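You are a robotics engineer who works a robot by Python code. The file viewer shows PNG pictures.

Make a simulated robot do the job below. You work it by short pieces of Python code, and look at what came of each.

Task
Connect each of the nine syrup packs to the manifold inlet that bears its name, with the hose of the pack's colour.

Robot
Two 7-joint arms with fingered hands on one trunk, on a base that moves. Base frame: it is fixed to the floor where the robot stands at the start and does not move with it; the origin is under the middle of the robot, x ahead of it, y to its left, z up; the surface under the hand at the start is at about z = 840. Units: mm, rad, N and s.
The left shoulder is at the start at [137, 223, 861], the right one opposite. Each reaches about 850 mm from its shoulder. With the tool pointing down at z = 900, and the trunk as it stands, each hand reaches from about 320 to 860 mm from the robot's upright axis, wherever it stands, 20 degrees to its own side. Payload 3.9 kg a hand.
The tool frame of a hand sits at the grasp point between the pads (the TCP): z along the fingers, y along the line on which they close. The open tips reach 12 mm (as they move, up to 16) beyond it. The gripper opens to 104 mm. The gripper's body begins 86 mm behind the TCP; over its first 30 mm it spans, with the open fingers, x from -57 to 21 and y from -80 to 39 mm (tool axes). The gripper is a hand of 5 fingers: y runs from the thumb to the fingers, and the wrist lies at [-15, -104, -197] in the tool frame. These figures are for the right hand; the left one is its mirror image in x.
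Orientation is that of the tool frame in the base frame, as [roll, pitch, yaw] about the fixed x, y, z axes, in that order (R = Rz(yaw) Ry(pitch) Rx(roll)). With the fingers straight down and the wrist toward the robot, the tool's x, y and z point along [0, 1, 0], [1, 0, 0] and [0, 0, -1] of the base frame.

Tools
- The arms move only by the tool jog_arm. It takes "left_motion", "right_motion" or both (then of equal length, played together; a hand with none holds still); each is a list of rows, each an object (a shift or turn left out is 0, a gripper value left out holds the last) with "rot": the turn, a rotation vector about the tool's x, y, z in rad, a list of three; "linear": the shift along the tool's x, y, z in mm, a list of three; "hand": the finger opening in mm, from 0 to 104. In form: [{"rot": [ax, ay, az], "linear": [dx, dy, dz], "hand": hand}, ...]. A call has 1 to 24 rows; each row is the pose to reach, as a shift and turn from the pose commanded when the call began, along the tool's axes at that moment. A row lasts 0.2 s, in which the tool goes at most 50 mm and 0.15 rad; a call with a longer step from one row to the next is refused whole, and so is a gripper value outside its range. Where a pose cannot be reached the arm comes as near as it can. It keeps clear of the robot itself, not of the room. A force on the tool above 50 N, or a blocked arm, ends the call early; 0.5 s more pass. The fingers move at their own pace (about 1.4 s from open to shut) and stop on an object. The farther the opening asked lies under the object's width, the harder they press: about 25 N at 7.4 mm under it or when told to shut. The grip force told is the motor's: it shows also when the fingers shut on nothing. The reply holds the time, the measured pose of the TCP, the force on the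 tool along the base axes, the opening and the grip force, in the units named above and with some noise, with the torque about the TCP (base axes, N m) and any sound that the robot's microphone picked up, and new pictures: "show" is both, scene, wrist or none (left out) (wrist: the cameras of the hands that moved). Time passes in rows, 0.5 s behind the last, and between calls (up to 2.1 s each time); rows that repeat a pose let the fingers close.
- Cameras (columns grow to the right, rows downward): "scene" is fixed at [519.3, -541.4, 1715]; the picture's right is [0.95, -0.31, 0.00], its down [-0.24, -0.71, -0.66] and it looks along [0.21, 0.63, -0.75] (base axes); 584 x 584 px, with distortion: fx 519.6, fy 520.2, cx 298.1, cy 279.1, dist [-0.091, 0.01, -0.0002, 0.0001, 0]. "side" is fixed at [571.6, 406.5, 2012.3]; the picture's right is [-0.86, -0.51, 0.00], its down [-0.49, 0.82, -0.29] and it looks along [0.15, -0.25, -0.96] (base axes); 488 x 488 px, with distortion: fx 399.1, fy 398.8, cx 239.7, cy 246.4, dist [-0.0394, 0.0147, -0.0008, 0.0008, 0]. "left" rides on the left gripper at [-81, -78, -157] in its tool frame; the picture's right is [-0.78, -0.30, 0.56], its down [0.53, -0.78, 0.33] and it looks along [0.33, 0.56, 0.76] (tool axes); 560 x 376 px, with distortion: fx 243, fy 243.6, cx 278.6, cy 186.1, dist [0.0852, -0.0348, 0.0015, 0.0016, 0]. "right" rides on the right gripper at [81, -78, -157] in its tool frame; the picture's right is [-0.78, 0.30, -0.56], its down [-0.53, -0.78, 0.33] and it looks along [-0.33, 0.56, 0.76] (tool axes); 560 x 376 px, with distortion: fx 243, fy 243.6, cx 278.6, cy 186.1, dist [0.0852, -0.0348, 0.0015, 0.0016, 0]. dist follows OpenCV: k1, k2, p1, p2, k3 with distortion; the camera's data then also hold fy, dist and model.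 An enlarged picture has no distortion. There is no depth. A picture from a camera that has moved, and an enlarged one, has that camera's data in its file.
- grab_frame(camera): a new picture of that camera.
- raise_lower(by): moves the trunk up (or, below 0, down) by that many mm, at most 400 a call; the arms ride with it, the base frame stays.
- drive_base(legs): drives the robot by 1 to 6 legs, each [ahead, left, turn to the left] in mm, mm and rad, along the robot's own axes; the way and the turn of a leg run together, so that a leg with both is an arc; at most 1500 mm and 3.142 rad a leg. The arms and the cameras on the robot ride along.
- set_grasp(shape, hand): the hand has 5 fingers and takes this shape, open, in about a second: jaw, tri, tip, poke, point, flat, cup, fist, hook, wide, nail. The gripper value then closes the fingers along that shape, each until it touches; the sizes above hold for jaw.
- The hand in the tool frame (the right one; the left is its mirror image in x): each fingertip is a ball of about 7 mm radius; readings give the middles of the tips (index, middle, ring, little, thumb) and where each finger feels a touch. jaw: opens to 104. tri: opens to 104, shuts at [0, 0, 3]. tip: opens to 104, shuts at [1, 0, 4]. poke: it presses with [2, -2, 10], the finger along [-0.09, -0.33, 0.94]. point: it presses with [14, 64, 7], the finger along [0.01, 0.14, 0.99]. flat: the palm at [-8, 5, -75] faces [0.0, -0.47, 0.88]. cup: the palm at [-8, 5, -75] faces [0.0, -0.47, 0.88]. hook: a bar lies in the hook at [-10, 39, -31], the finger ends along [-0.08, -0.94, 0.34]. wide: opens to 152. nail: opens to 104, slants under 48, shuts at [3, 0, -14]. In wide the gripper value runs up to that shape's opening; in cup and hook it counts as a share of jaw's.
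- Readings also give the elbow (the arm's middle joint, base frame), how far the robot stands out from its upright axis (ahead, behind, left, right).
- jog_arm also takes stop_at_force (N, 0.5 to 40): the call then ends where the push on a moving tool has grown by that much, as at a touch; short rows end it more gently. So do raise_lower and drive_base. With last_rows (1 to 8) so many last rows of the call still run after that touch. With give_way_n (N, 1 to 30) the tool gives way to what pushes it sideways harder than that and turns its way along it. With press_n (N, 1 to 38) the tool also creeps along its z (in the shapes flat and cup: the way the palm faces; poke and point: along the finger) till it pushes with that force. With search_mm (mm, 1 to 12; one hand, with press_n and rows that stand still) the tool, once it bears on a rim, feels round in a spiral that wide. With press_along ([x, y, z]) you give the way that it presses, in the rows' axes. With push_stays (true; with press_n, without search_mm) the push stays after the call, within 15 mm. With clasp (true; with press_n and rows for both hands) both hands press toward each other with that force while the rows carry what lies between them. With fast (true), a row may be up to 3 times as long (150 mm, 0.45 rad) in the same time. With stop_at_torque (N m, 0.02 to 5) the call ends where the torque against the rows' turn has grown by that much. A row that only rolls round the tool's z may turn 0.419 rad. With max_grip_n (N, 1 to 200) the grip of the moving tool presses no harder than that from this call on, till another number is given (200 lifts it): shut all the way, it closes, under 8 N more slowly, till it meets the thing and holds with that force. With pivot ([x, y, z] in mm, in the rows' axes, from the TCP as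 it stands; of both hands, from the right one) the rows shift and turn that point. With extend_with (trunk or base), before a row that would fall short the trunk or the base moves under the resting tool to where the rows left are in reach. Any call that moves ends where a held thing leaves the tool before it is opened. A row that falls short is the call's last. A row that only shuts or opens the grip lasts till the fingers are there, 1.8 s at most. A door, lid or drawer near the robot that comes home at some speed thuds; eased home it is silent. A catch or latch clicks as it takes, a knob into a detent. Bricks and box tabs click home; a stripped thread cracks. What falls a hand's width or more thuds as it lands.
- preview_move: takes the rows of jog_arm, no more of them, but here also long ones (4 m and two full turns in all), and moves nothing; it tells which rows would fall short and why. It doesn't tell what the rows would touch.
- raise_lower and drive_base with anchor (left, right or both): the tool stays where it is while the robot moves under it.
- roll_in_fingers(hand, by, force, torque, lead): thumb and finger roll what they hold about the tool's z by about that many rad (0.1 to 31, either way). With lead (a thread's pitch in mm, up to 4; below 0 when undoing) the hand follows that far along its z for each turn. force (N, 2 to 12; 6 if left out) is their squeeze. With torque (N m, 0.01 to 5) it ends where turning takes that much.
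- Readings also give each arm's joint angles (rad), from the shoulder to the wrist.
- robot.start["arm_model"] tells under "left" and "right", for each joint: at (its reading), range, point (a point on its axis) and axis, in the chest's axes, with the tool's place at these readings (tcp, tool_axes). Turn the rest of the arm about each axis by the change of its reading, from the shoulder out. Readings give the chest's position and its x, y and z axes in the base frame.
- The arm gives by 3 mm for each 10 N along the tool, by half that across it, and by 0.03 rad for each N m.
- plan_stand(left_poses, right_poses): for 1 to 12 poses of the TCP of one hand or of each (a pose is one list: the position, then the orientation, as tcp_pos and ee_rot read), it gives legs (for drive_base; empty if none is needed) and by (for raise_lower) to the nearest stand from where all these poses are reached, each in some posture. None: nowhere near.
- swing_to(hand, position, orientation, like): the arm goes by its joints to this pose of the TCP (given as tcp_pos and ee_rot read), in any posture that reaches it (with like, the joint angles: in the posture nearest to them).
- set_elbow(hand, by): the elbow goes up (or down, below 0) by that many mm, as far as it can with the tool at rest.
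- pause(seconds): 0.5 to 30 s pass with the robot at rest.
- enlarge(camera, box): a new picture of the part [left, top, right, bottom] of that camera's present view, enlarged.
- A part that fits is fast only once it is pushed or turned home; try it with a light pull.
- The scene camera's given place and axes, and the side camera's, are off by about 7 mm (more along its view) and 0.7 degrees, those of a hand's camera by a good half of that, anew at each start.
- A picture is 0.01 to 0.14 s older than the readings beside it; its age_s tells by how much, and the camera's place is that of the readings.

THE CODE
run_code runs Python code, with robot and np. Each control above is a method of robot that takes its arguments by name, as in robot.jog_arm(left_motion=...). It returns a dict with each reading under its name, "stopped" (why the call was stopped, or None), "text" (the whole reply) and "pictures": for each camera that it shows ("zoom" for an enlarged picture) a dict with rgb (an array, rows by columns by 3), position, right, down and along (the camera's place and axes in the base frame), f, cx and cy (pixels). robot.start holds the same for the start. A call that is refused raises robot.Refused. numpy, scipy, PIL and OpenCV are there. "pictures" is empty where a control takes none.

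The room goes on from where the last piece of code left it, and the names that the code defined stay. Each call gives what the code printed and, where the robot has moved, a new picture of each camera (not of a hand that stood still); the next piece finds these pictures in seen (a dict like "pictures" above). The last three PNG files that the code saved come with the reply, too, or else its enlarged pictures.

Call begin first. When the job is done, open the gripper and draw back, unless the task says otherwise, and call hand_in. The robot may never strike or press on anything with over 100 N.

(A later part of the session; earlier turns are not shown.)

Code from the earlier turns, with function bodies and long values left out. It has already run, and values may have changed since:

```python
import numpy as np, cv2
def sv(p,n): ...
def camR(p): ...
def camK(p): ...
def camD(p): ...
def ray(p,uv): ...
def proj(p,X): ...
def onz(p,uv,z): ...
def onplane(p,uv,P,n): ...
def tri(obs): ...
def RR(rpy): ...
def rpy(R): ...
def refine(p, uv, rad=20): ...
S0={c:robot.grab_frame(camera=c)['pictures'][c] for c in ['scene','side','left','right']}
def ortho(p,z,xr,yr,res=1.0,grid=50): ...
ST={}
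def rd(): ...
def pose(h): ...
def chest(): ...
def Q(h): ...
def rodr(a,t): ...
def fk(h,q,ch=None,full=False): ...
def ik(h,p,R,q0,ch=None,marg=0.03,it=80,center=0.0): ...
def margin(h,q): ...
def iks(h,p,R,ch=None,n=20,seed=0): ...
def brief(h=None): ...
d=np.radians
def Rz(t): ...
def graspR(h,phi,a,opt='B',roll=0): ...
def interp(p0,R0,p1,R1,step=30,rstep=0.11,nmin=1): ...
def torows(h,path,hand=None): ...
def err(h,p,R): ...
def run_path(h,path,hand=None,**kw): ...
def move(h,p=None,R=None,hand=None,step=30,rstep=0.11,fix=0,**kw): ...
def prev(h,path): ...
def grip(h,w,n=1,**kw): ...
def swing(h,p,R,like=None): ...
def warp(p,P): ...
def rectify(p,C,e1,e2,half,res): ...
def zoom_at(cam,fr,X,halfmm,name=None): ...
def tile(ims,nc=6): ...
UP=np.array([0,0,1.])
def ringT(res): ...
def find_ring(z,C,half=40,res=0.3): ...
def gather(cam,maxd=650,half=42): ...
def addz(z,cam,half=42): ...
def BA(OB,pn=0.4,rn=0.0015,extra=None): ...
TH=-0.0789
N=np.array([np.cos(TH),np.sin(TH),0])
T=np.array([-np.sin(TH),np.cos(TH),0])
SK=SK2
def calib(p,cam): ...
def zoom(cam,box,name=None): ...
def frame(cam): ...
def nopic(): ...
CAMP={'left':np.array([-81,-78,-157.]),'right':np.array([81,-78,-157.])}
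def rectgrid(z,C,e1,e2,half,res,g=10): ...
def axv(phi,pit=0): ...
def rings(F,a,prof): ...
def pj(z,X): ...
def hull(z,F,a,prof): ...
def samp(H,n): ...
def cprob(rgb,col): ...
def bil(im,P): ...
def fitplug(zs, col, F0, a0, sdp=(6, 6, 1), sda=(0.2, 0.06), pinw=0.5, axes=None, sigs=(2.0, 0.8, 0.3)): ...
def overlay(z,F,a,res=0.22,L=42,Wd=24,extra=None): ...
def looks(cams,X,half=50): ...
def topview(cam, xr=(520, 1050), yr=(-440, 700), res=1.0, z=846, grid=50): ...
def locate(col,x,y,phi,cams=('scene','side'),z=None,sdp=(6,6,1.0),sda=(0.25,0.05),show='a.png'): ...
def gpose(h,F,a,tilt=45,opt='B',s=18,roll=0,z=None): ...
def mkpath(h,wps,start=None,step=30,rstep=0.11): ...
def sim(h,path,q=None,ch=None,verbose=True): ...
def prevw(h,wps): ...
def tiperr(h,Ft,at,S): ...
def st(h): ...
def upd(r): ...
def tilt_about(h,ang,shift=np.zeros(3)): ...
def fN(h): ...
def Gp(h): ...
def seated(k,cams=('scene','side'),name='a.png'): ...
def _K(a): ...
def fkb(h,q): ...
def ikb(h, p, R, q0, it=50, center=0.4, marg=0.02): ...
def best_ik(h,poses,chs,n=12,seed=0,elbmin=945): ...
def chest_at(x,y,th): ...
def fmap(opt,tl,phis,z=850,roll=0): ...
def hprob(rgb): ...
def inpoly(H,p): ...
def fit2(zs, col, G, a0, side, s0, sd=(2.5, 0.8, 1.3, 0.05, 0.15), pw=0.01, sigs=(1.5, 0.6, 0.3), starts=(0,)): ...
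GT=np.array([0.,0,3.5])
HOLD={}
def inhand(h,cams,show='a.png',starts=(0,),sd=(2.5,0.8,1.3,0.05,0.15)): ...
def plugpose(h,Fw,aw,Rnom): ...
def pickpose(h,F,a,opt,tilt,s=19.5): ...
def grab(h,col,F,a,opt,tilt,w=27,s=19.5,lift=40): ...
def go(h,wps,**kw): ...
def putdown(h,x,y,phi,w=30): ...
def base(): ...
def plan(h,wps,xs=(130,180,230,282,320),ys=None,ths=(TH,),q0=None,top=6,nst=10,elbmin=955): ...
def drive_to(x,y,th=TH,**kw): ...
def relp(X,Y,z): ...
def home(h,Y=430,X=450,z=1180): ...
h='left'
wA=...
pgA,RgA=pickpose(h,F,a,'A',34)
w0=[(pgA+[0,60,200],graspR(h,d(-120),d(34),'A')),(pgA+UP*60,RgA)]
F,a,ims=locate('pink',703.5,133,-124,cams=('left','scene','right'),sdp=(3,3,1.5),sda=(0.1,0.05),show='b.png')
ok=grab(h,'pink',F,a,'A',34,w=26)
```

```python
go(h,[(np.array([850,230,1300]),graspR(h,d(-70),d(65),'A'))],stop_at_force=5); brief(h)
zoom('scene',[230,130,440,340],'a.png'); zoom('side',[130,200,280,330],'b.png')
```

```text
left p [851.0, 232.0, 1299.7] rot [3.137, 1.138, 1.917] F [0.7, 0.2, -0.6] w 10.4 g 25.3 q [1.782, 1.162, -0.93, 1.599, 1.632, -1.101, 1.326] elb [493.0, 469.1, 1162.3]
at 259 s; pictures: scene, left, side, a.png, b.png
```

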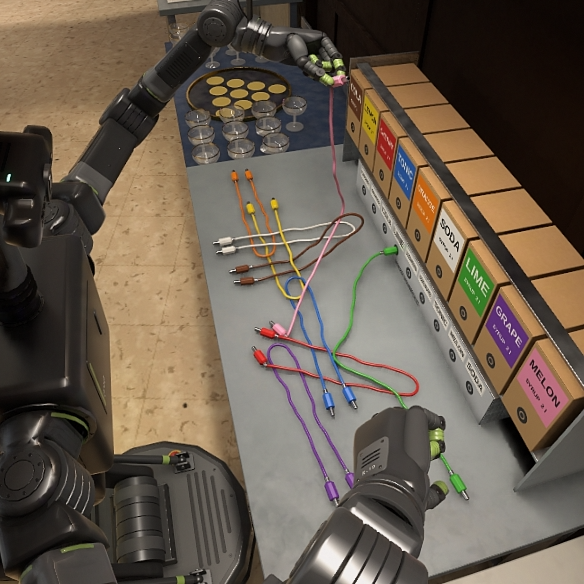

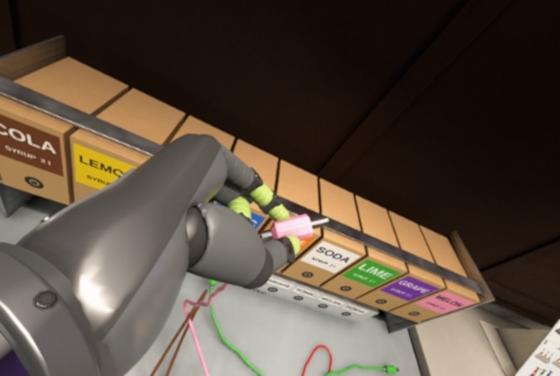

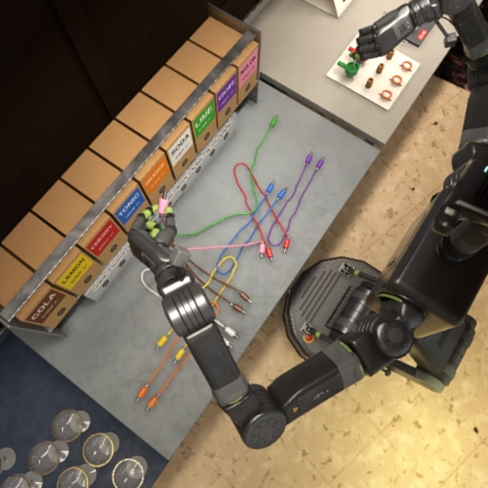

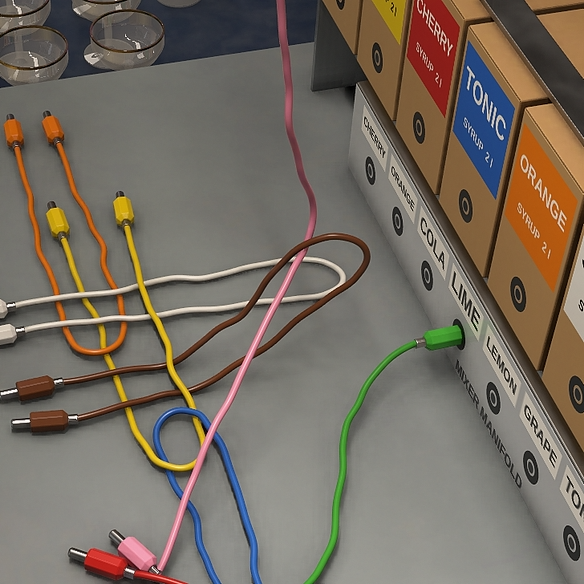

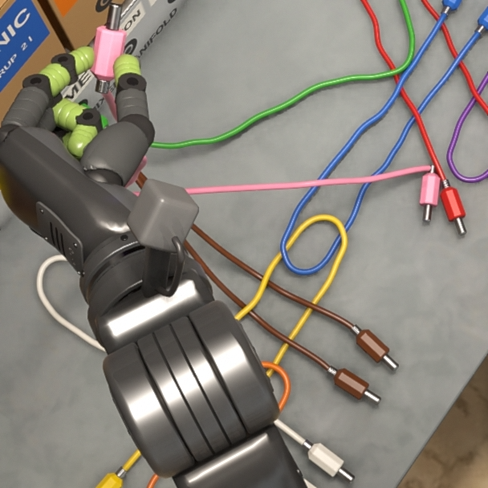

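```python
go(h,[(np.array([860,240,1450]),graspR(h,d(-60),d(80),'A'))],stop_at_force=5); brief(h)
z1=zoom('scene',[230,130,440,340])
w=[(np.array([840,240,1560]),graspR(h,d(-55),d(90),'A'))]; print(prevw(h,w))
go(h,w,stop_at_force=5); brief(h)
z2=zoom('scene',[230,130,440,340]); sv(tile([z1['rgb'],z2['rgb']]),'a.png')
```

```text
left p [860.1, 238.3, 1447.9] rot [-3.137, 1.397, 2.108] F [0.1, -0.6, -0.1] w 10.4 g 25.2 q [2.026, 0.979, -0.901, 1.401, 1.422, -1.155, 1.613] elb [526.3, 436.7, 1212.6]
every row is in reach
left p [838.9, 240.1, 1562.0] rot [2.95, 1.563, 1.985] F [0.0, 0.4, -0.6] w 10.4 g 25.2 q [2.251, 0.82, -0.909, 1.187, 1.307, -1.192, 1.714] elb [537.4, 400.3, 1269.3]
at 271 s; pictures: scene, left, side, a.png
```

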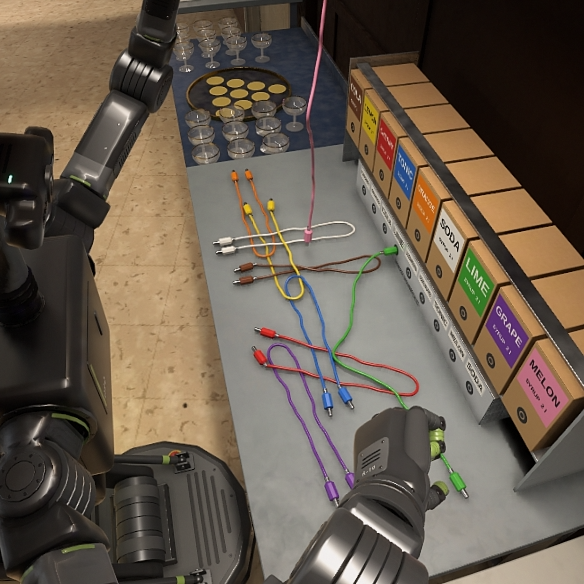

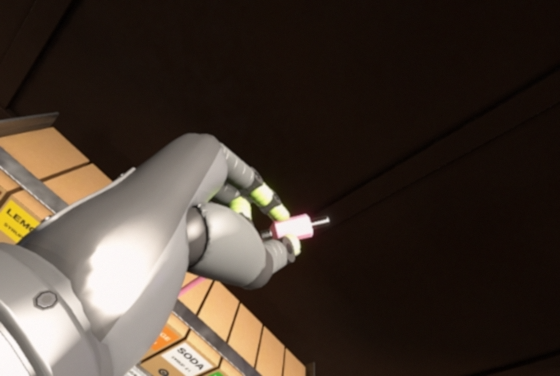

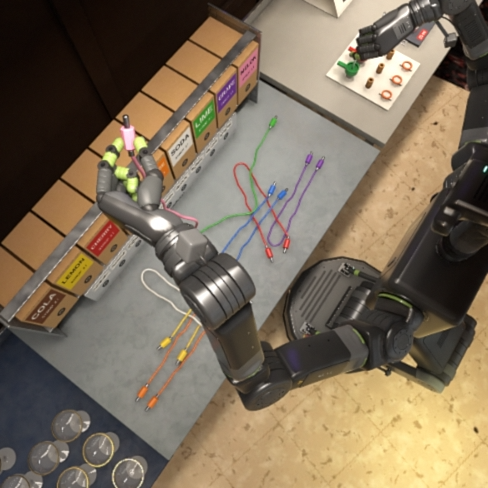

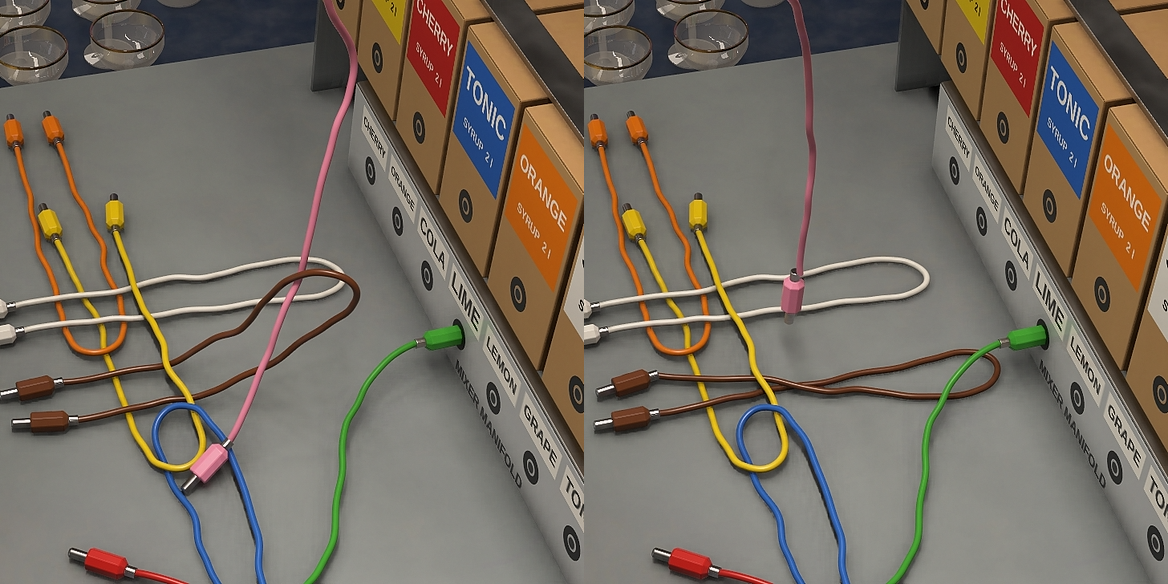

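```python
print('leg',onz(S0['right'],(213,314),0),onz(S0['left'],(337,277),0))
go(h,[(np.array([820,200,1620]),graspR(h,d(-55),d(90),'A'))],stop_at_force=5)
inhand(h,('left','side'),show='a.png')
S=SK['M_melon']
for roll in (0,30):
    Rn=graspR(h,TH,d(36),'A',d(roll))
    w=[(np.array([780,-230,1600]),graspR(h,d(-60),d(90),'A')),(np.array([720,-200,1300]),graspR(h,d(-50),d(60),'A')),plugpose(h,S-N*150+UP*120,N,Rn),plugpose(h,S,N,Rn)]
    plan(h,w,xs=(230,282,320),ys=np.arange(-350,1,50),q0=Q(h),top=5)
```

```text
leg [ 548.192 -399.512    0.   ] [663.76  660.471   0.   ]
inhand s 18.4 off [1.9 0.5 2.4] tilt 38.6 yaw -3.1 tip [-24.2  -1.4  26.8] [-0.08  0.34]
[ 230.   -350.     -0.08] m 0.15 [ 2.3   0.52 -0.89  1.11  1.15 -1.21  1.89] -> [ 1.51  0.43 -1.63  1.05  0.62 -1.46  2.62]
[ 230.   -300.     -0.08] m 0.07 [ 2.31  0.43 -0.92  1.11  1.09 -1.2   1.98] -> [ 1.51  0.31 -1.65  0.98  0.63 -1.5   2.66]
[ 230.   -250.     -0.08] m 0.02 [ 2.32  0.33 -0.95  1.08  1.03 -1.19  2.05] -> [ 1.51  0.17 -1.66  0.87  0.65 -1.52  2.67]
[ 282.   -350.     -0.08] m 0.03 [ 2.33  0.58 -0.88  1.29  1.16 -1.31  2.  ] -> [ 1.49  0.56 -1.63  1.36  0.59 -1.6   2.73]
[ 230.   -200.     -0.08] m -0.01 [ 2.34  0.22 -0.98  1.01  0.98 -1.17  2.11] -> [ 1.51  0.01 -1.66  0.69  0.66 -1.51  2.66]
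[283.   -33.5   -0.07] m -0.26 [ 2.51 -0.18 -1.13  0.69  0.97 -1.12  2.29] -> [ 1.47 -0.38 -1.6   0.44  0.59 -1.59  2.72]
[ 230.   -350.     -0.08] m 0.18 [ 2.3   0.52 -0.89  1.11  1.15 -1.21  1.89] -> [ 1.45  0.6  -1.4   1.08  0.95 -1.24  2.55]
[ 230.   -300.     -0.08] m 0.08 [ 2.31  0.43 -0.92  1.11  1.09 -1.2   1.98] -> [ 1.43  0.5  -1.34  1.07  0.87 -1.3   2.61]
[ 282.   -350.     -0.08] m 0.08 [ 2.33  0.58 -0.88  1.29  1.16 -1.31  2.  ] -> [ 1.41  0.74 -1.38  1.39  0.9  -1.33  2.69]
[ 230.   -150.     -0.08] m 0.02 [ 2.37  0.1  -1.03  0.91  0.95 -1.14  2.15] -> [ 1.35  0.09 -1.07  0.82  0.55 -1.43  2.63]
[ 230.   -200.     -0.08] m 0.03 [ 2.34  0.22 -0.98  1.01  0.98 -1.17  2.11] -> [ 1.35  0.23 -1.12  0.94  0.64 -1.43  2.62]
[283.   -33.5   -0.07] m -0.14 [ 2.51 -0.18 -1.13  0.69  0.97 -1.12  2.29] -> [ 1.31 -0.18 -0.99  0.78  0.36 -1.55  2.74]
at 278 s; pictures: scene, left, side, a.png
```

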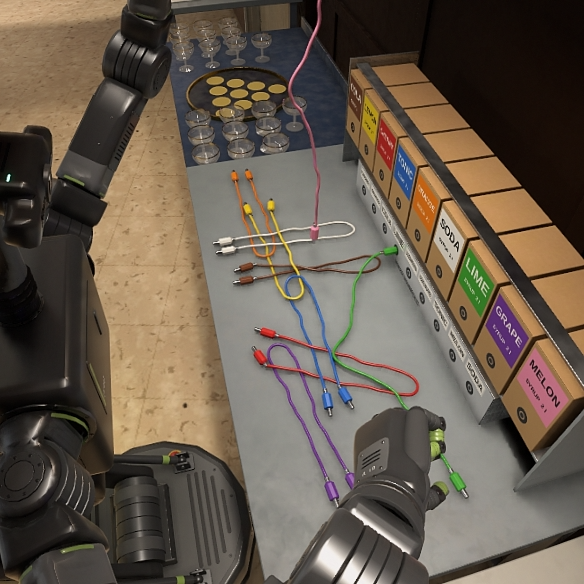

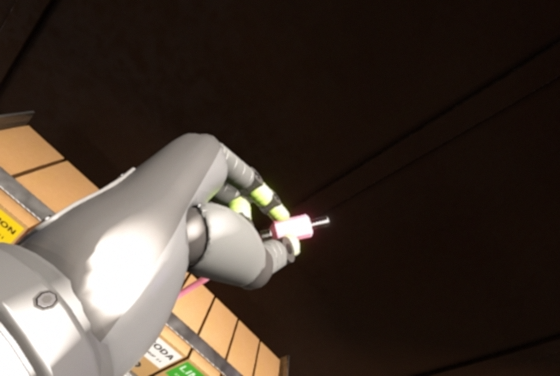

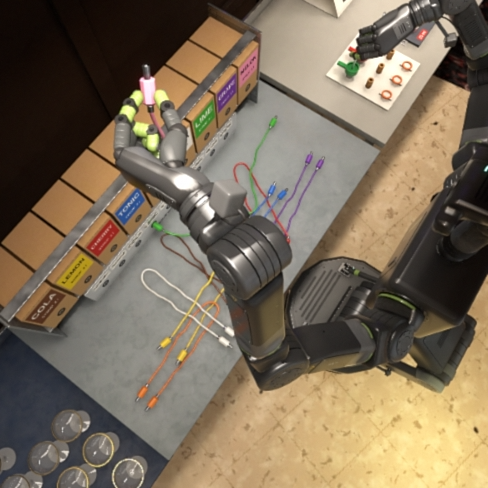

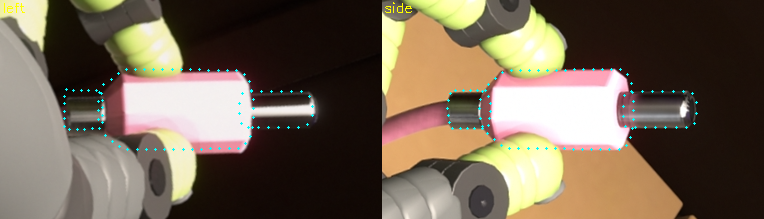

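```python
Rn=graspR(h,TH,d(36),'A',d(30))
w=[(np.array([790,-230,1600]),graspR(h,d(-60),d(90),'A')),(np.array([770,-170,1300]),graspR(h,d(-50),d(60),'A')),plugpose(h,S-N*130+UP*100,N,Rn),plugpose(h,S,N,Rn)]
plan(h,w,xs=(160,200,240),ys=np.arange(-350,-99,50),ths=(TH,-0.3,-0.5),q0=Q(h),top=8)
```

```text
[ 160.  -350.    -0.3] m 0.30 [ 2.31  0.62 -0.88  0.97  1.05 -1.21  1.74] -> [ 1.43  0.76 -1.32  0.9   0.97 -1.19  2.43]
[ 200.   -350.     -0.08] m 0.29 [ 2.29  0.45 -0.9   0.94  1.16 -1.13  1.79] -> [ 1.45  0.48 -1.34  0.85  0.94 -1.19  2.43]
[ 160.  -350.    -0.5] m 0.26 [ 2.36  0.81 -0.85  1.12  0.96 -1.38  1.74] -> [ 1.38  1.13 -1.36  1.17  1.02 -1.18  2.56]
[ 200.  -350.    -0.3] m 0.21 [ 2.32  0.68 -0.88  1.13  1.06 -1.3   1.84] -> [ 1.4   0.89 -1.34  1.19  0.95 -1.25  2.58]
[ 160.  -300.    -0.3] m 0.21 [ 2.31  0.54 -0.92  0.98  1.   -1.2   1.83] -> [ 1.43  0.67 -1.3   0.9   0.91 -1.23  2.51]
[ 200.   -300.     -0.08] m 0.20 [ 2.3   0.37 -0.94  0.94  1.1  -1.11  1.88] -> [ 1.45  0.39 -1.31  0.83  0.88 -1.24  2.49]
[ 240.   -350.     -0.08] m 0.20 [ 2.3   0.52 -0.89  1.11  1.15 -1.21  1.89] -> [ 1.41  0.62 -1.33  1.15  0.9  -1.28  2.56]
[ 200.  -350.    -0.5] m 0.19 [ 2.39  0.85 -0.86  1.25  0.98 -1.47  1.83] -> [ 1.4   1.25 -1.43  1.4   1.01 -1.21  2.69]
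[283.   -33.5   -0.07] m -0.08 [ 2.51 -0.19 -1.14  0.64  0.99 -1.09  2.27] -> [ 1.3  -0.18 -0.96  0.78  0.33 -1.55  2.73]
at 278 s; pictures: none, as the robot has not moved
```

```python
drive_to(195,-345,stop_at_force=8)
print(prevw(h,w))
go(h,w[:1],stop_at_force=5); upd(robot.pause(seconds=3)); brief()
```

```text
base [ 201.4   -341.5     -0.061] None
every row is in reach
left p [790.1, -230.0, 1599.5] rot [-0.561, 1.565, -1.605] F [-0.5, 0.0, 0.2] w 9.7 g 24.7 q [2.314, 0.44, -0.983, 0.948, 1.203, -1.089, 1.829] elb [486.1, -12.4, 1326.6]
right p [627.9, -703.8, 1218.1] rot [3.136, 0.783, 3.084] F [0.6, -0.3, -0.5] w 32.7 g 0.0 q [1.742, 1.302, -0.846, 1.756, 2.019, -1.408, -1.215] elb [299.1, -881.9, 1150.6]
at 297 s; pictures: scene, right, left, side
```

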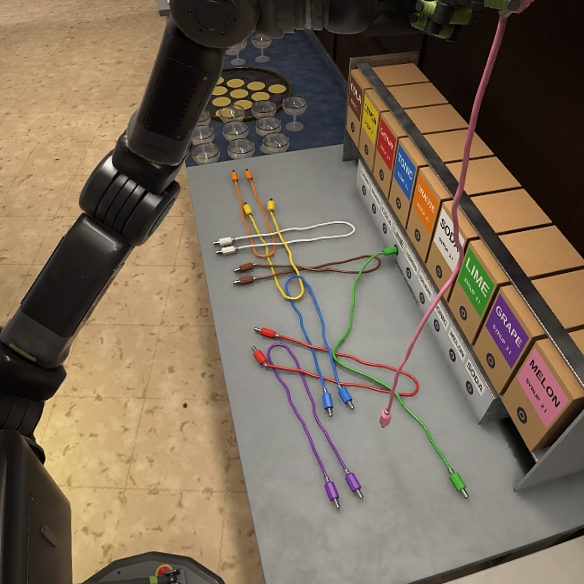

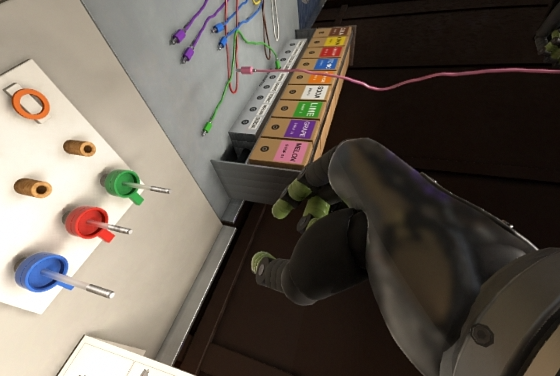

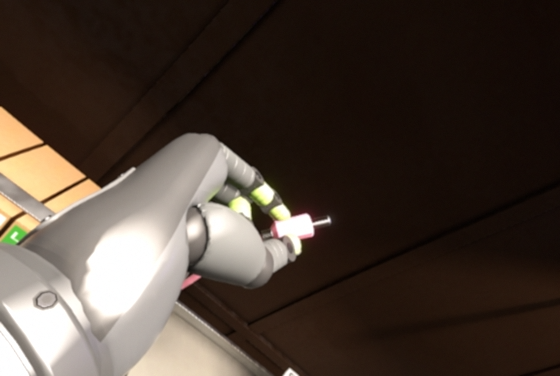

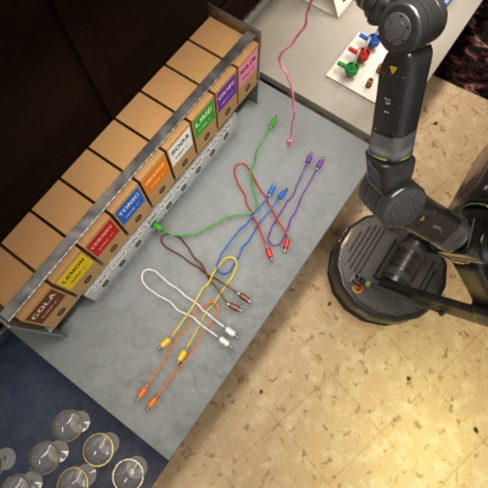

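```python
R90=w[0][1]
w2=[(np.array([800,-340,1590]),R90),(np.array([800,-340,1530]),R90),(np.array([800,-260,1400]),graspR(h,d(-55),d(75),'A')),(np.array([830,-200,1200]),graspR(h,d(-40),d(55),'A',d(15))),plugpose(h,S-N*110+UP*100,N,Rn),plugpose(h,S-N*45,N,Rn)]
print(prevw(h,w2))
go(h,w2[:1],stop_at_force=5); upd(robot.pause(seconds=2))
go(h,w2[1:5],stop_at_force=5); brief(h)
```

```text
every row is in reach
SHORT left [5.258 0.007]
SHORT left [6.187 0.003]
left p [850.7, -103.3, 982.2] rot [-2.513, 0.545, -2.797] F [0.3, 0.2, 0.1] w 9.8 g 25.1 q [1.62, 0.806, -1.421, 1.562, 1.047, -1.491, 2.721] elb [498.5, 87.2, 1126.8]
at 334 s; pictures: scene, left, side
```

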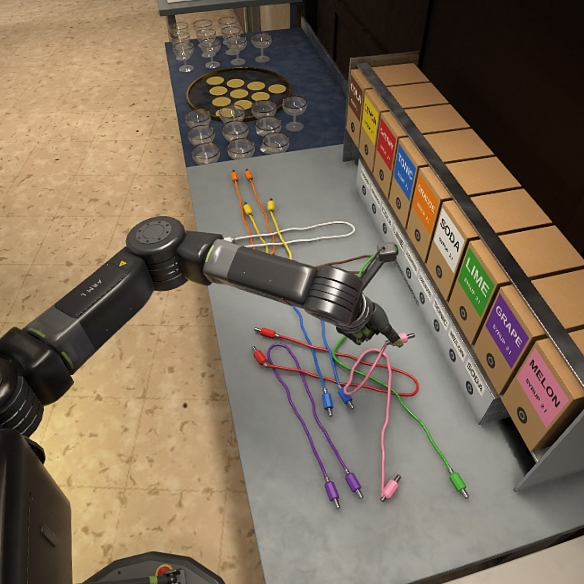

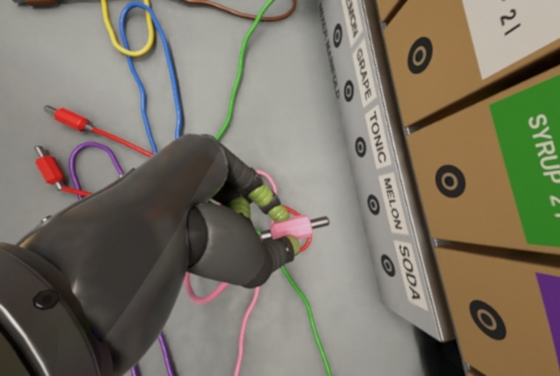

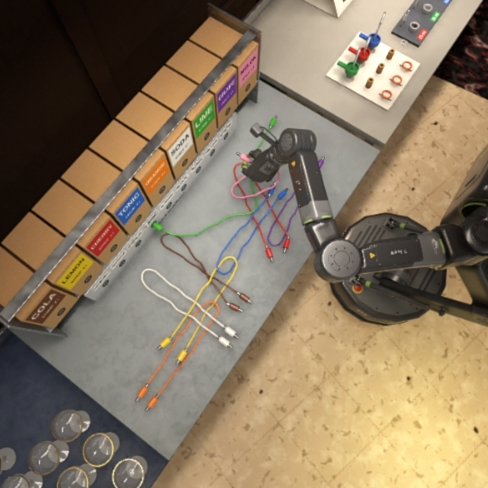

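```python
lib12=r'''
def tipe(h,S):
    H=HOLD[h]; p,R=pose(h); t=p+R@(H['Ft']+15*H['at'])-S; a=R@H['at']
    return np.array([t@N,t@T,t[2]]),np.degrees([a@T,a[2]])
def Fv(h):
    f=np.array(ST.get(h+'_mean force',ST[h+'_wrist_force'])); return np.array([f@N,f@T,f[2]])
def st(h,S):
    e=tipe(h,S); print('  tip',e[0].round(1),e[1].round(1),'F',Fv(h).round(1),'w',ST[h+'_gripper_width'],'g',ST[h+'_grasp_force'],ST.get('heard',''))
def approach(h,k,Rn,cams):
    S=SK[k]
    go(h,[plugpose(h,S-N*50,N,Rn)],stop_at_force=5,fix=1)
    inhand(h,cams,show=None,starts=(-0.12,0,0.12),sd=(2.5,0.8,1.3,0.06,0.2))
    go(h,[plugpose(h,S-N*21,N,Rn)],step=8,stop_at_force=4,fix=2)
    ims=inhand(h,cams,show='a.png',sd=(1.5,0.8,1.0,0.04,0.08)); st(h,S); return ims
def push(h,k,Rn,fmax=15):
    S=SK[k]; snap=False
    move(h,*plugpose(h,S-N*18,N,Rn),stop_at_force=4); rd()
    for i in range(2):
        e=tipe(h,S)[0]
        if np.hypot(e[1],e[2])<0.6: break
        p,R=pose(h); move(h,p-T*e[1]-UP*e[2],R); rd()
    st(h,S)
    e=tipe(h,S)[0]; p,R=pose(h)
    r=move(h,p+N*(7-e[0])-T*e[1]*0.7-UP*e[2]*0.7,R,step=1.5,stop_at_force=6); snap|='snap' in str(r.get('heard','')); st(h,S)
    e=tipe(h,S)[0]
    if e[0]<3.0: print('NOT IN'); return False
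    for i in range(8):
        e=tipe(h,S)[0]; f=Fv(h); p,R=pose(h)
        lat=np.clip(f[1:]*0.15,-0.6,0.6)
        r=move(h,p+N*(4 if not snap else 2.5)+T*lat[0]+UP*lat[1],R,step=1,stop_at_force=12); snap|='snap' in str(r.get('heard','')); st(h,S)
        if -Fv(h)[0]>(fmax if not snap else 12) and (snap or -Fv(h)[0]>20): break
        if tipe(h,S)[0][0]>20: break
    print('snap',snap); return snap
def release(h,k,w=30,test=True,back=(25,35)):
    S=SK[k]; rd()
    for i in range(7):
        f=Fv(h)[0]; p,R=pose(h)
        if f>(2.5 if test else -1.5): break
        move(h,p-N*np.clip(((4 if test else 0)-f)*0.3,1,4),R); rd()
    print('pull test'); st(h,S)
    p,R=pose(h)
    if test: move(h,p+N*1.0,R)
    grip(h,w); p,R=pose(h)
    dirn=-R[:,2]-N*0.2; dirn/=np.linalg.norm(dirn)
    move(h,p+dirn*50,R,step=8,stop_at_force=4); HOLD.pop(h,None)
'''
open('lib12.py','w').write(lib12); exec(lib12)
approach(h,'M_melon',Rn,('left','scene','side')); brief(h)
```

```text
inhand s 21.1 off [1.2 1.4 1.9] tilt 34.0 yaw -2.4 tip [-28.7  -0.1  25.5] [-0.2   0.23  0.19]
inhand s 19.6 off [1.6 0.4 2.4] tilt 33.2 yaw -2.4 tip [-27.4  -1.   24.9] [-0.21  0.1   0.07]
  tip [-6.7  0.1 -1.2] [0.4 0.7] F [ 0.   0.2 -0.6] w 9.8 g 25.3 
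left p [943.3, -110.7, 883.2] rot [-2.549, 0.488, -2.866] F [-0.3, 0.3, 0.6] w 9.8 g 25.3 q [1.492, 0.504, -1.438, 0.937, 1.035, -1.23, 2.421] elb [545.7, 3.4, 1086.4]
at 343 s; pictures: scene, left, side, a.png
```

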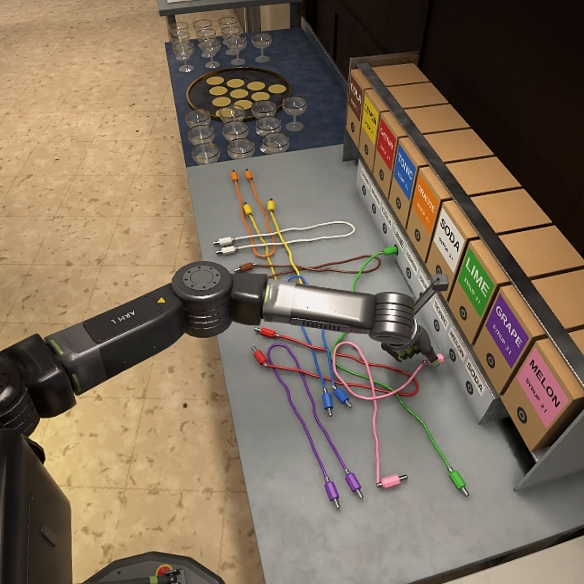

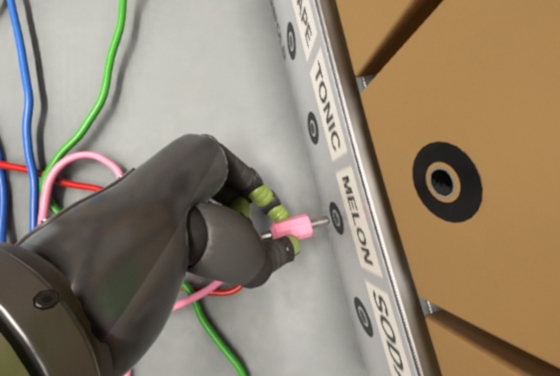

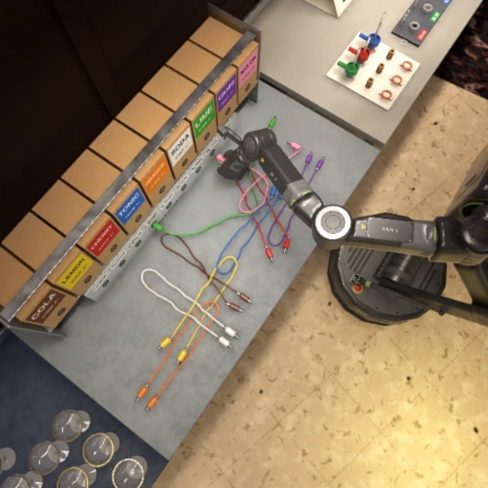

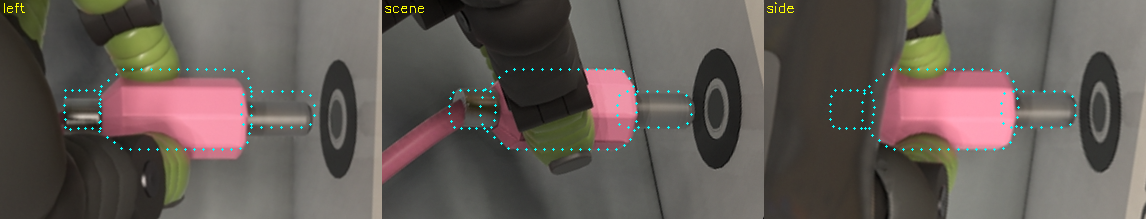

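```python
lib13=r'''
def anchor(z,S,thr=0.55):
    X,sc,im=find_ring(z,S,22,0.25)
    if X is None or sc<thr: return z,None
    v=S-z['position']; v/=np.linalg.norm(v); dl=S-X; dl-=v*(dl@v)
    if np.linalg.norm(dl)>4: return z,None
    z=dict(z); z['position']=z['position']+dl; return z,dl
def inhand(h,cams,show='a.png',starts=(0,),sd=(2.5,0.8,1.3,0.05,0.15),S=None):
    H=HOLD[h]; rd(); p,R=pose(h); F=p+R@H['Ft']; a=R@H['at']; s0=(H['Ft']-GT)@H['at']; G=F-a*s0
    zs=looks(cams,F-12*a if S is None else (F-12*a+S)/2,45 if S is None else 55)
    if S is not None:
        o=[anchor(z,S) for z in zs]; zs=[z for z,dl in o]; print('anchor',[(z['cam'],None if dl is None else round(float(np.linalg.norm(dl)),1)) for z,dl in o])
    F2,a2,sc=fit2(zs,H['col'],G,a,R[:,1],s0,sd,starts=starts)
    Ft=R.T@(F2-p); at=R.T@a2; H['Ft'],H['at']=Ft,at; s=(Ft-GT)@at
    print('inhand s %.1f off'%s,(Ft-at*s-GT).round(1),'tilt %.1f yaw %.1f'%(np.degrees(np.arctan2(at[2],abs(at[0]))),np.degrees(at[1])),'tip',(Ft+15*at).round(1),sc.round(2))
    ims=[overlay(z_,F2,a2,extra=S) for z_ in zs]
    if show: sv(tile(ims,4),show)
    return ims
def approach(h,k,Rn,cams):
    S=SK[k]
    go(h,[plugpose(h,S-N*45,N,Rn)],stop_at_force=5,fix=1)
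    inhand(h,cams,show=None,starts=(-0.12,0,0.12),sd=(2.5,1.2,1.5,0.06,0.2),S=S)
    go(h,[plugpose(h,S-N*21,N,Rn)],step=8,stop_at_force=5,fix=2)
    ims=inhand(h,cams,show='a.png',sd=(1.5,1.0,1.0,0.04,0.08),S=S); st(h,S); return ims
'''
open('lib13.py','w').write(lib13); exec(lib13)
inhand(h,('left','scene','side'),S=S,sd=(1.5,1,1,0.04,0.08)); st(h,S)
ok=push(h,'M_melon',Rn)
seated('M_melon',('left','scene','side'),'b.png')
```

```text
anchor [('left', 2.1), ('scene', 0.3), ('side', 0.2)]
inhand s 19.8 off [1.5 0.6 2.3] tilt 33.0 yaw -3.2 tip [-27.7  -1.4  24.7] [0.01 0.12 0.07]
  tip [-6.5 -0.  -0.6] [-0.2  1.3] F [-0.1 -0.6 -0.3] w 9.8 g 25.3 
  tip [-3.9 -0.6  0. ] [-0.   0.2] F [ 0.  -0.1 -0.5] w 9.8 g 25.1 
  tip [5.8 1.1 1.3] [0.1 0.1] F [-4.7  0.3 -0.8] w 9.7 g 24.7 
  tip [9.5 0.8 0.4] [0.1 0.1] F [-5.6  1.1 -0.2] w 9.1 g 25.1 
  tip [10.8  1.1 -0.1] [ 0.1 -0.1] F [-11.4  -0.1  -0.4] w 9.1 g 25.5 
  tip [16.8 -0.2 -0.6] [ 0.1 -0.1] F [-11.3  -1.1   2.1] w 9.1 g 24.4 snap
  tip [17.3 -0.2 -0.4] [-0.1 -0.2] F [-15.5  -2.2  -0.5] w 9.1 g 24.2 
snap True
at 354 s; pictures: scene, left, side, a.png, b.png
```

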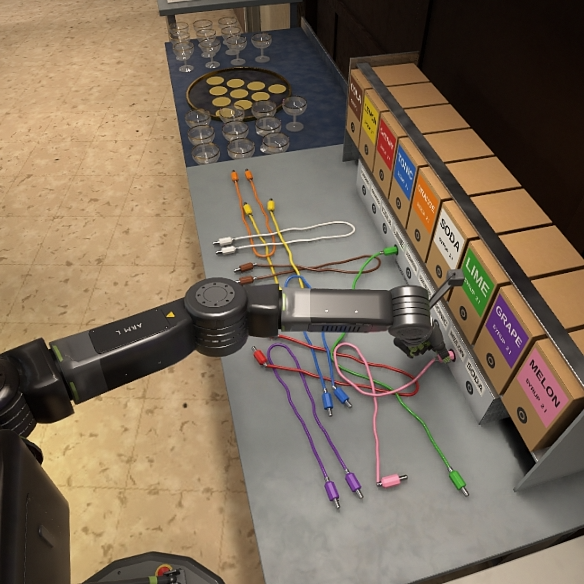

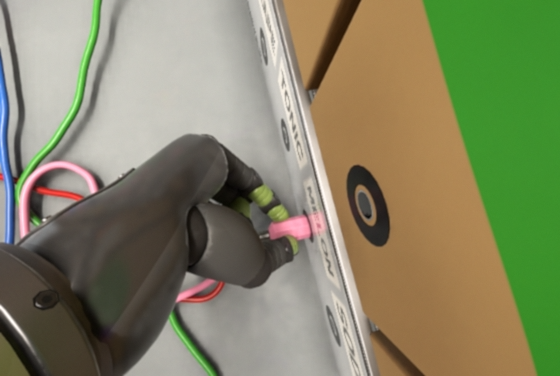

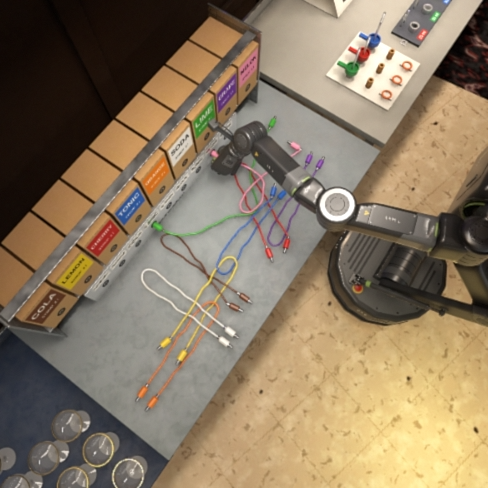

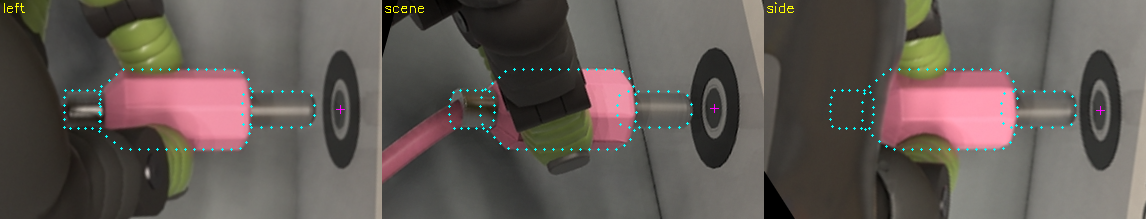

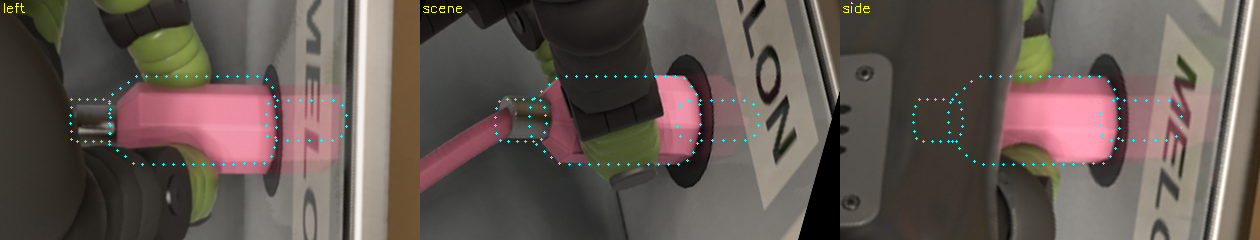

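```python
release(h,'M_melon')
p,R=pose(h); go(h,[(p-N*120+UP*150,R)])
go(h,[(relp(420,250,1200),graspR(h,d(-40),d(45)))])
seated('M_melon',('scene','side'),'a.png')
sv(topview('side',xr=(520,1050),yr=(-440,500)),'b.png'); brief(h)
```

```text
pull test
  tip [14.  -0.7 -0.5] [-0.4  0.4] F [ 5.2 -2.7 -0.5] w 9.0 g 25.4 
SHORT left [124.009   1.291]
left p [735.5, -97.7, 1128.9] rot [-2.408, -0.21, -2.08] F [0.8, 1.3, -0.1] w 32.1 g 0.1 q [2.642, 0.642, -2.559, 1.382, 2.559, -1.461, 3.012] elb [417.8, 57.0, 1346.1]
Traceback (most recent call last):
  File "code53", line 4, in <module>
    go(h,[(relp(420,250,1200),graspR(h,d(-40),d(45)))])
    ~~^^^^^^^^^^^^^^^^^^^^^^^^^^^^^^^^^^^^^^^^^^^^^^^^^
RuntimeError: go: stopped or short
at 367 s; pictures: scene, left, side
```

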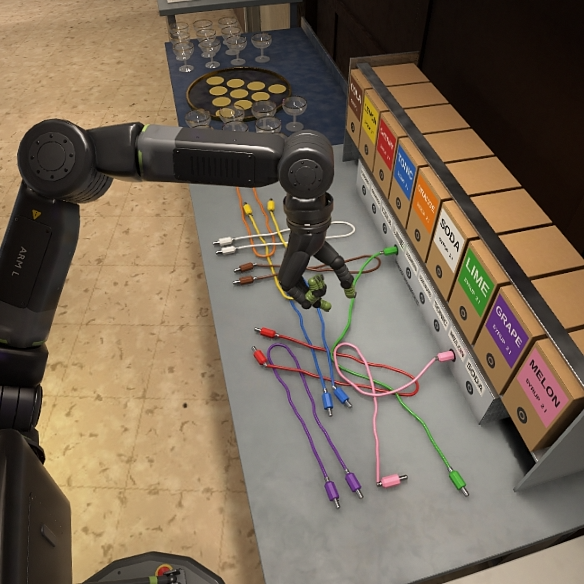

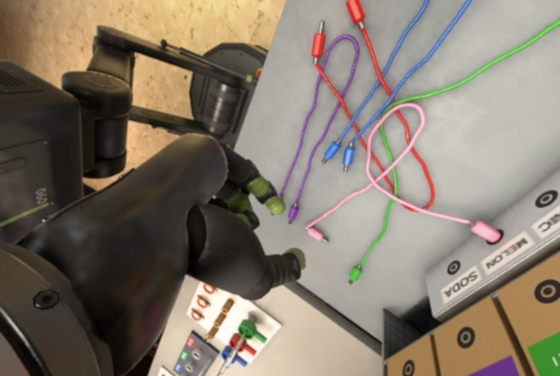

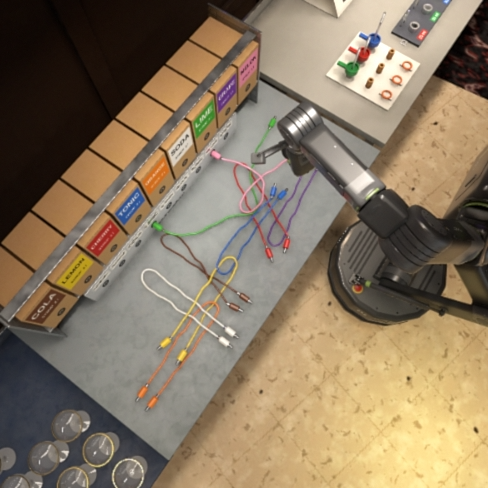

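```python
lib14=r'''
def check(h,path):
    p0,R0=pose(h); idx=np.unique(np.linspace(0,len(path)-1,min(len(path),16)).round().astype(int))
    t=prev(h,[path[i] for i in idx]).split('\n')[0]
    if 'every row is in reach' not in t: raise RuntimeError('preview: '+t)
def go(h,wps,nocheck=False,**kw):
    wps=[(np.array(p,float),R) for p,R in wps]
    if not nocheck: check(h,mkpath(h,wps))
    for p,R in wps:
        r=move(h,p,R,**kw); e=err(h,p,R)
        if r['stopped'] or e[0]>12 or e[1]>0.1: brief(h); raise RuntimeError('go: stopped or short')
def jpath(h,q1):
    q0=Q(h); n=int(np.ceil(np.abs(q1-q0).max()/0.25))+1; ps=[fk(h,q0+(q1-q0)*i/n,full=True) for i in range(n+1)]
    cam=np.array([p+R@CAMP[h] for p,R,_,_ in ps]); P=np.array([x[0] for x in ps]); al=np.vstack([cam,P])
    print('jpath min z %.0f max N %.0f'%(al[:,2].min(),(al@N).max()))
    return [(p,R) for p,R,_,_ in ps[1:]],al
QH={'left':np.array([1.58,1.45,-0.81,1.57,2.13,-1.44,-1.55]),'right':np.array([1.74,1.3,-0.85,1.76,2.02,-1.41,-1.2])}
def goj(h,p,R,qseed,zmin=1000,nmax=900):
    q1,e=ik(h,np.array(p,float),R,qseed,center=0.3); assert e<3e-3,('ik',e)
    path,al=jpath(h,q1); assert al[:,2].min()>zmin and (al@N).max()<nmax,'jpath unsafe'
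    path=mkpath(h,path[:-1]+[(np.array(p,float),R)],step=40,rstep=0.13); check(h,path)
    r=run_path(h,path); move(h,p,R); print(h,'q',Q(h).round(2))
def home(h,Y=430,X=450,z=1200,**kw):
    s=1 if h=='left' else -1
    goj(h,relp(X,s*Y,z),graspR(h,base()[2],d(45)),QH[h],**kw)
'''
open('lib14.py','w').write(lib14); exec(lib14)
goj(h,relp(480,330,1220),graspR(h,d(-90),d(38),'A'),np.array([1.5,1.3,-1.0,1.9,1.9,-1.0,0.5]))
seated('M_melon',('scene','side'),'a.png')
sv(topview('side',xr=(520,1050),yr=(-440,300)),'b.png'); brief(h)
```

```text
jpath min z 1127 max N 795
left q [ 2.38  1.25 -1.72  1.57  2.03 -1.24  0.68]
left p [702.2, -41.5, 1220.2] rot [3.133, 0.664, 1.564] F [-0.4, 0.2, -0.4] w 32.1 g 0.0 q [2.379, 1.255, -1.719, 1.569, 2.026, -1.244, 0.675] elb [355.7, 178.7, 1205.5]
at 374 s; pictures: scene, left, side, a.png, b.png
```

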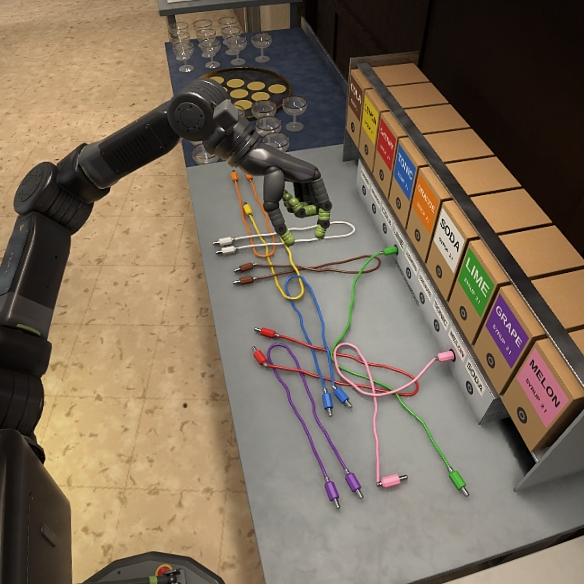

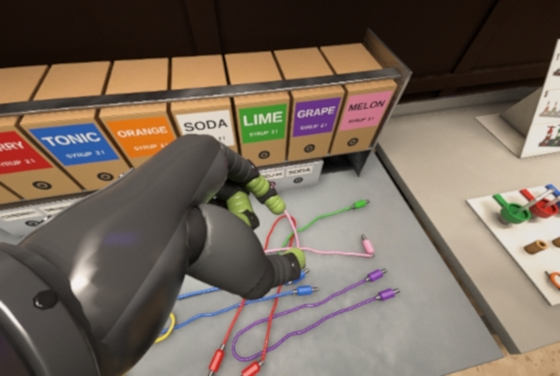

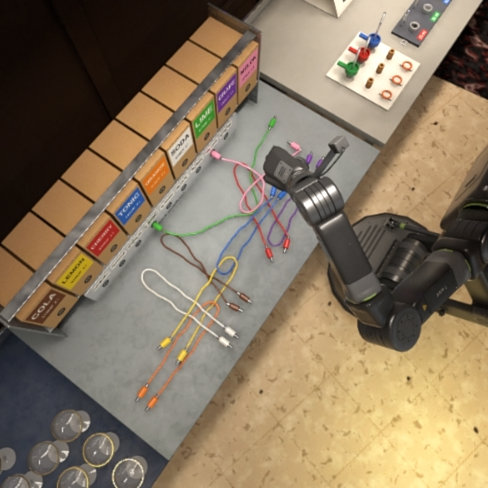

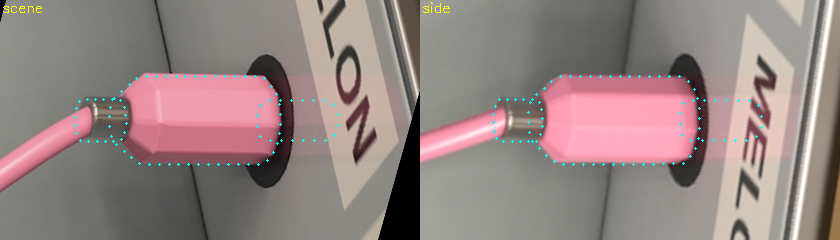

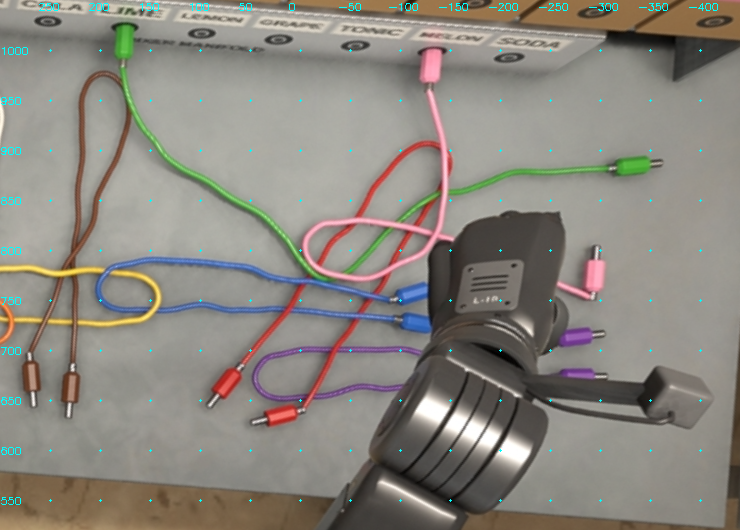

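```python
go(h,[(relp(420,450,1220),graspR(h,d(-90),d(38),'A'))])
F,a,ims=locate('blue',757,-112,-70,show=None); F2,a2,ims2=locate('blue',728,-118,-93,show=None)
sv(tile(ims+ims2,4),'a.png')
sv(topview('side',xr=(690,830),yr=(-190,-30),res=0.3,grid=10),'b.png')
S=SK['M_tonic']
for opt,tl,roll in (('B',45,0),('A',36,25)):
    pg,Rg=pickpose(h,F,a,opt,tl); pi,Ri=pickpose(h,S,N,opt,tl); Ri=graspR(h,TH,d(tl),opt,d(roll)); pi[2]=882
    plan(h,[(pg+UP*60,Rg),(pg,Rg),(pg+UP*150,Rg),(pi-N*130+UP*130,Ri),(pi,Ri)],xs=(200,240,282,320),ys=np.arange(-300,101,50),q0=QH[h] if opt=='B' else Q(h),top=4)
```

```text
blue F [ 759.963 -124.724  848.496] C [ 755.42  -109.384  848.381] phi -73.5 pit 0.4 [0.647 0.611]
blue F [ 724.203 -128.791  847.318] C [ 727.333 -113.12   848.1  ] phi -101.3 pit -2.8 [0.542 0.651]
[ 320.   -200.     -0.08] m 0.44 [ 1.13  0.87 -1.03  1.66  2.2  -1.47 -2.34] -> [ 1.16  0.84 -1.11  1.47  1.6  -0.69 -1.47]
[ 282.   -150.     -0.08] m 0.46 [ 1.21  0.69 -1.08  1.48  2.16 -1.47 -2.33] -> [ 1.26  0.67 -1.2   1.28  1.6  -0.67 -1.46]
[ 282.   -100.     -0.08] m 0.46 [ 1.23  0.58 -1.11  1.46  2.12 -1.41 -2.28] -> [ 1.3   0.58 -1.27  1.27  1.51 -0.63 -1.32]
[ 320.   -150.     -0.08] m 0.44 [ 1.16  0.76 -1.07  1.66  2.15 -1.4  -2.26] -> [ 1.22  0.76 -1.21  1.49  1.48 -0.65 -1.29]
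[ 201.4  -341.5    -0.06] m -0.05 [ 1.41  0.69 -1.23  0.76  2.23 -1.93 -2.86] -> [ 1.48  0.37 -1.04  0.05  2.09 -1.19 -2.51]
[ 201.4  -341.5    -0.06] m 0.52 [ 1.55  1.26 -1.65  1.93  1.01 -0.64  1.51] -> [ 1.5   0.52 -1.47  0.74  1.04 -1.09  2.23]
[ 200.   -300.     -0.08] m 0.43 [ 1.54  1.19 -1.65  1.97  0.88 -0.71  1.68] -> [ 1.5   0.49 -1.46  0.79  0.99 -1.14  2.32]
[ 240.   -300.     -0.08] m 0.36 [ 1.53  1.28 -1.65  2.12  0.8  -0.75  1.76] -> [ 1.47  0.64 -1.45  1.11  0.94 -1.22  2.47]
[ 200.   -250.     -0.08] m 0.34 [ 1.54  1.07 -1.64  2.    0.77 -0.81  1.84] -> [ 1.49  0.4  -1.44  0.79  0.94 -1.18  2.39]
at 376 s; pictures: scene, left, side, a.png, b.png
```

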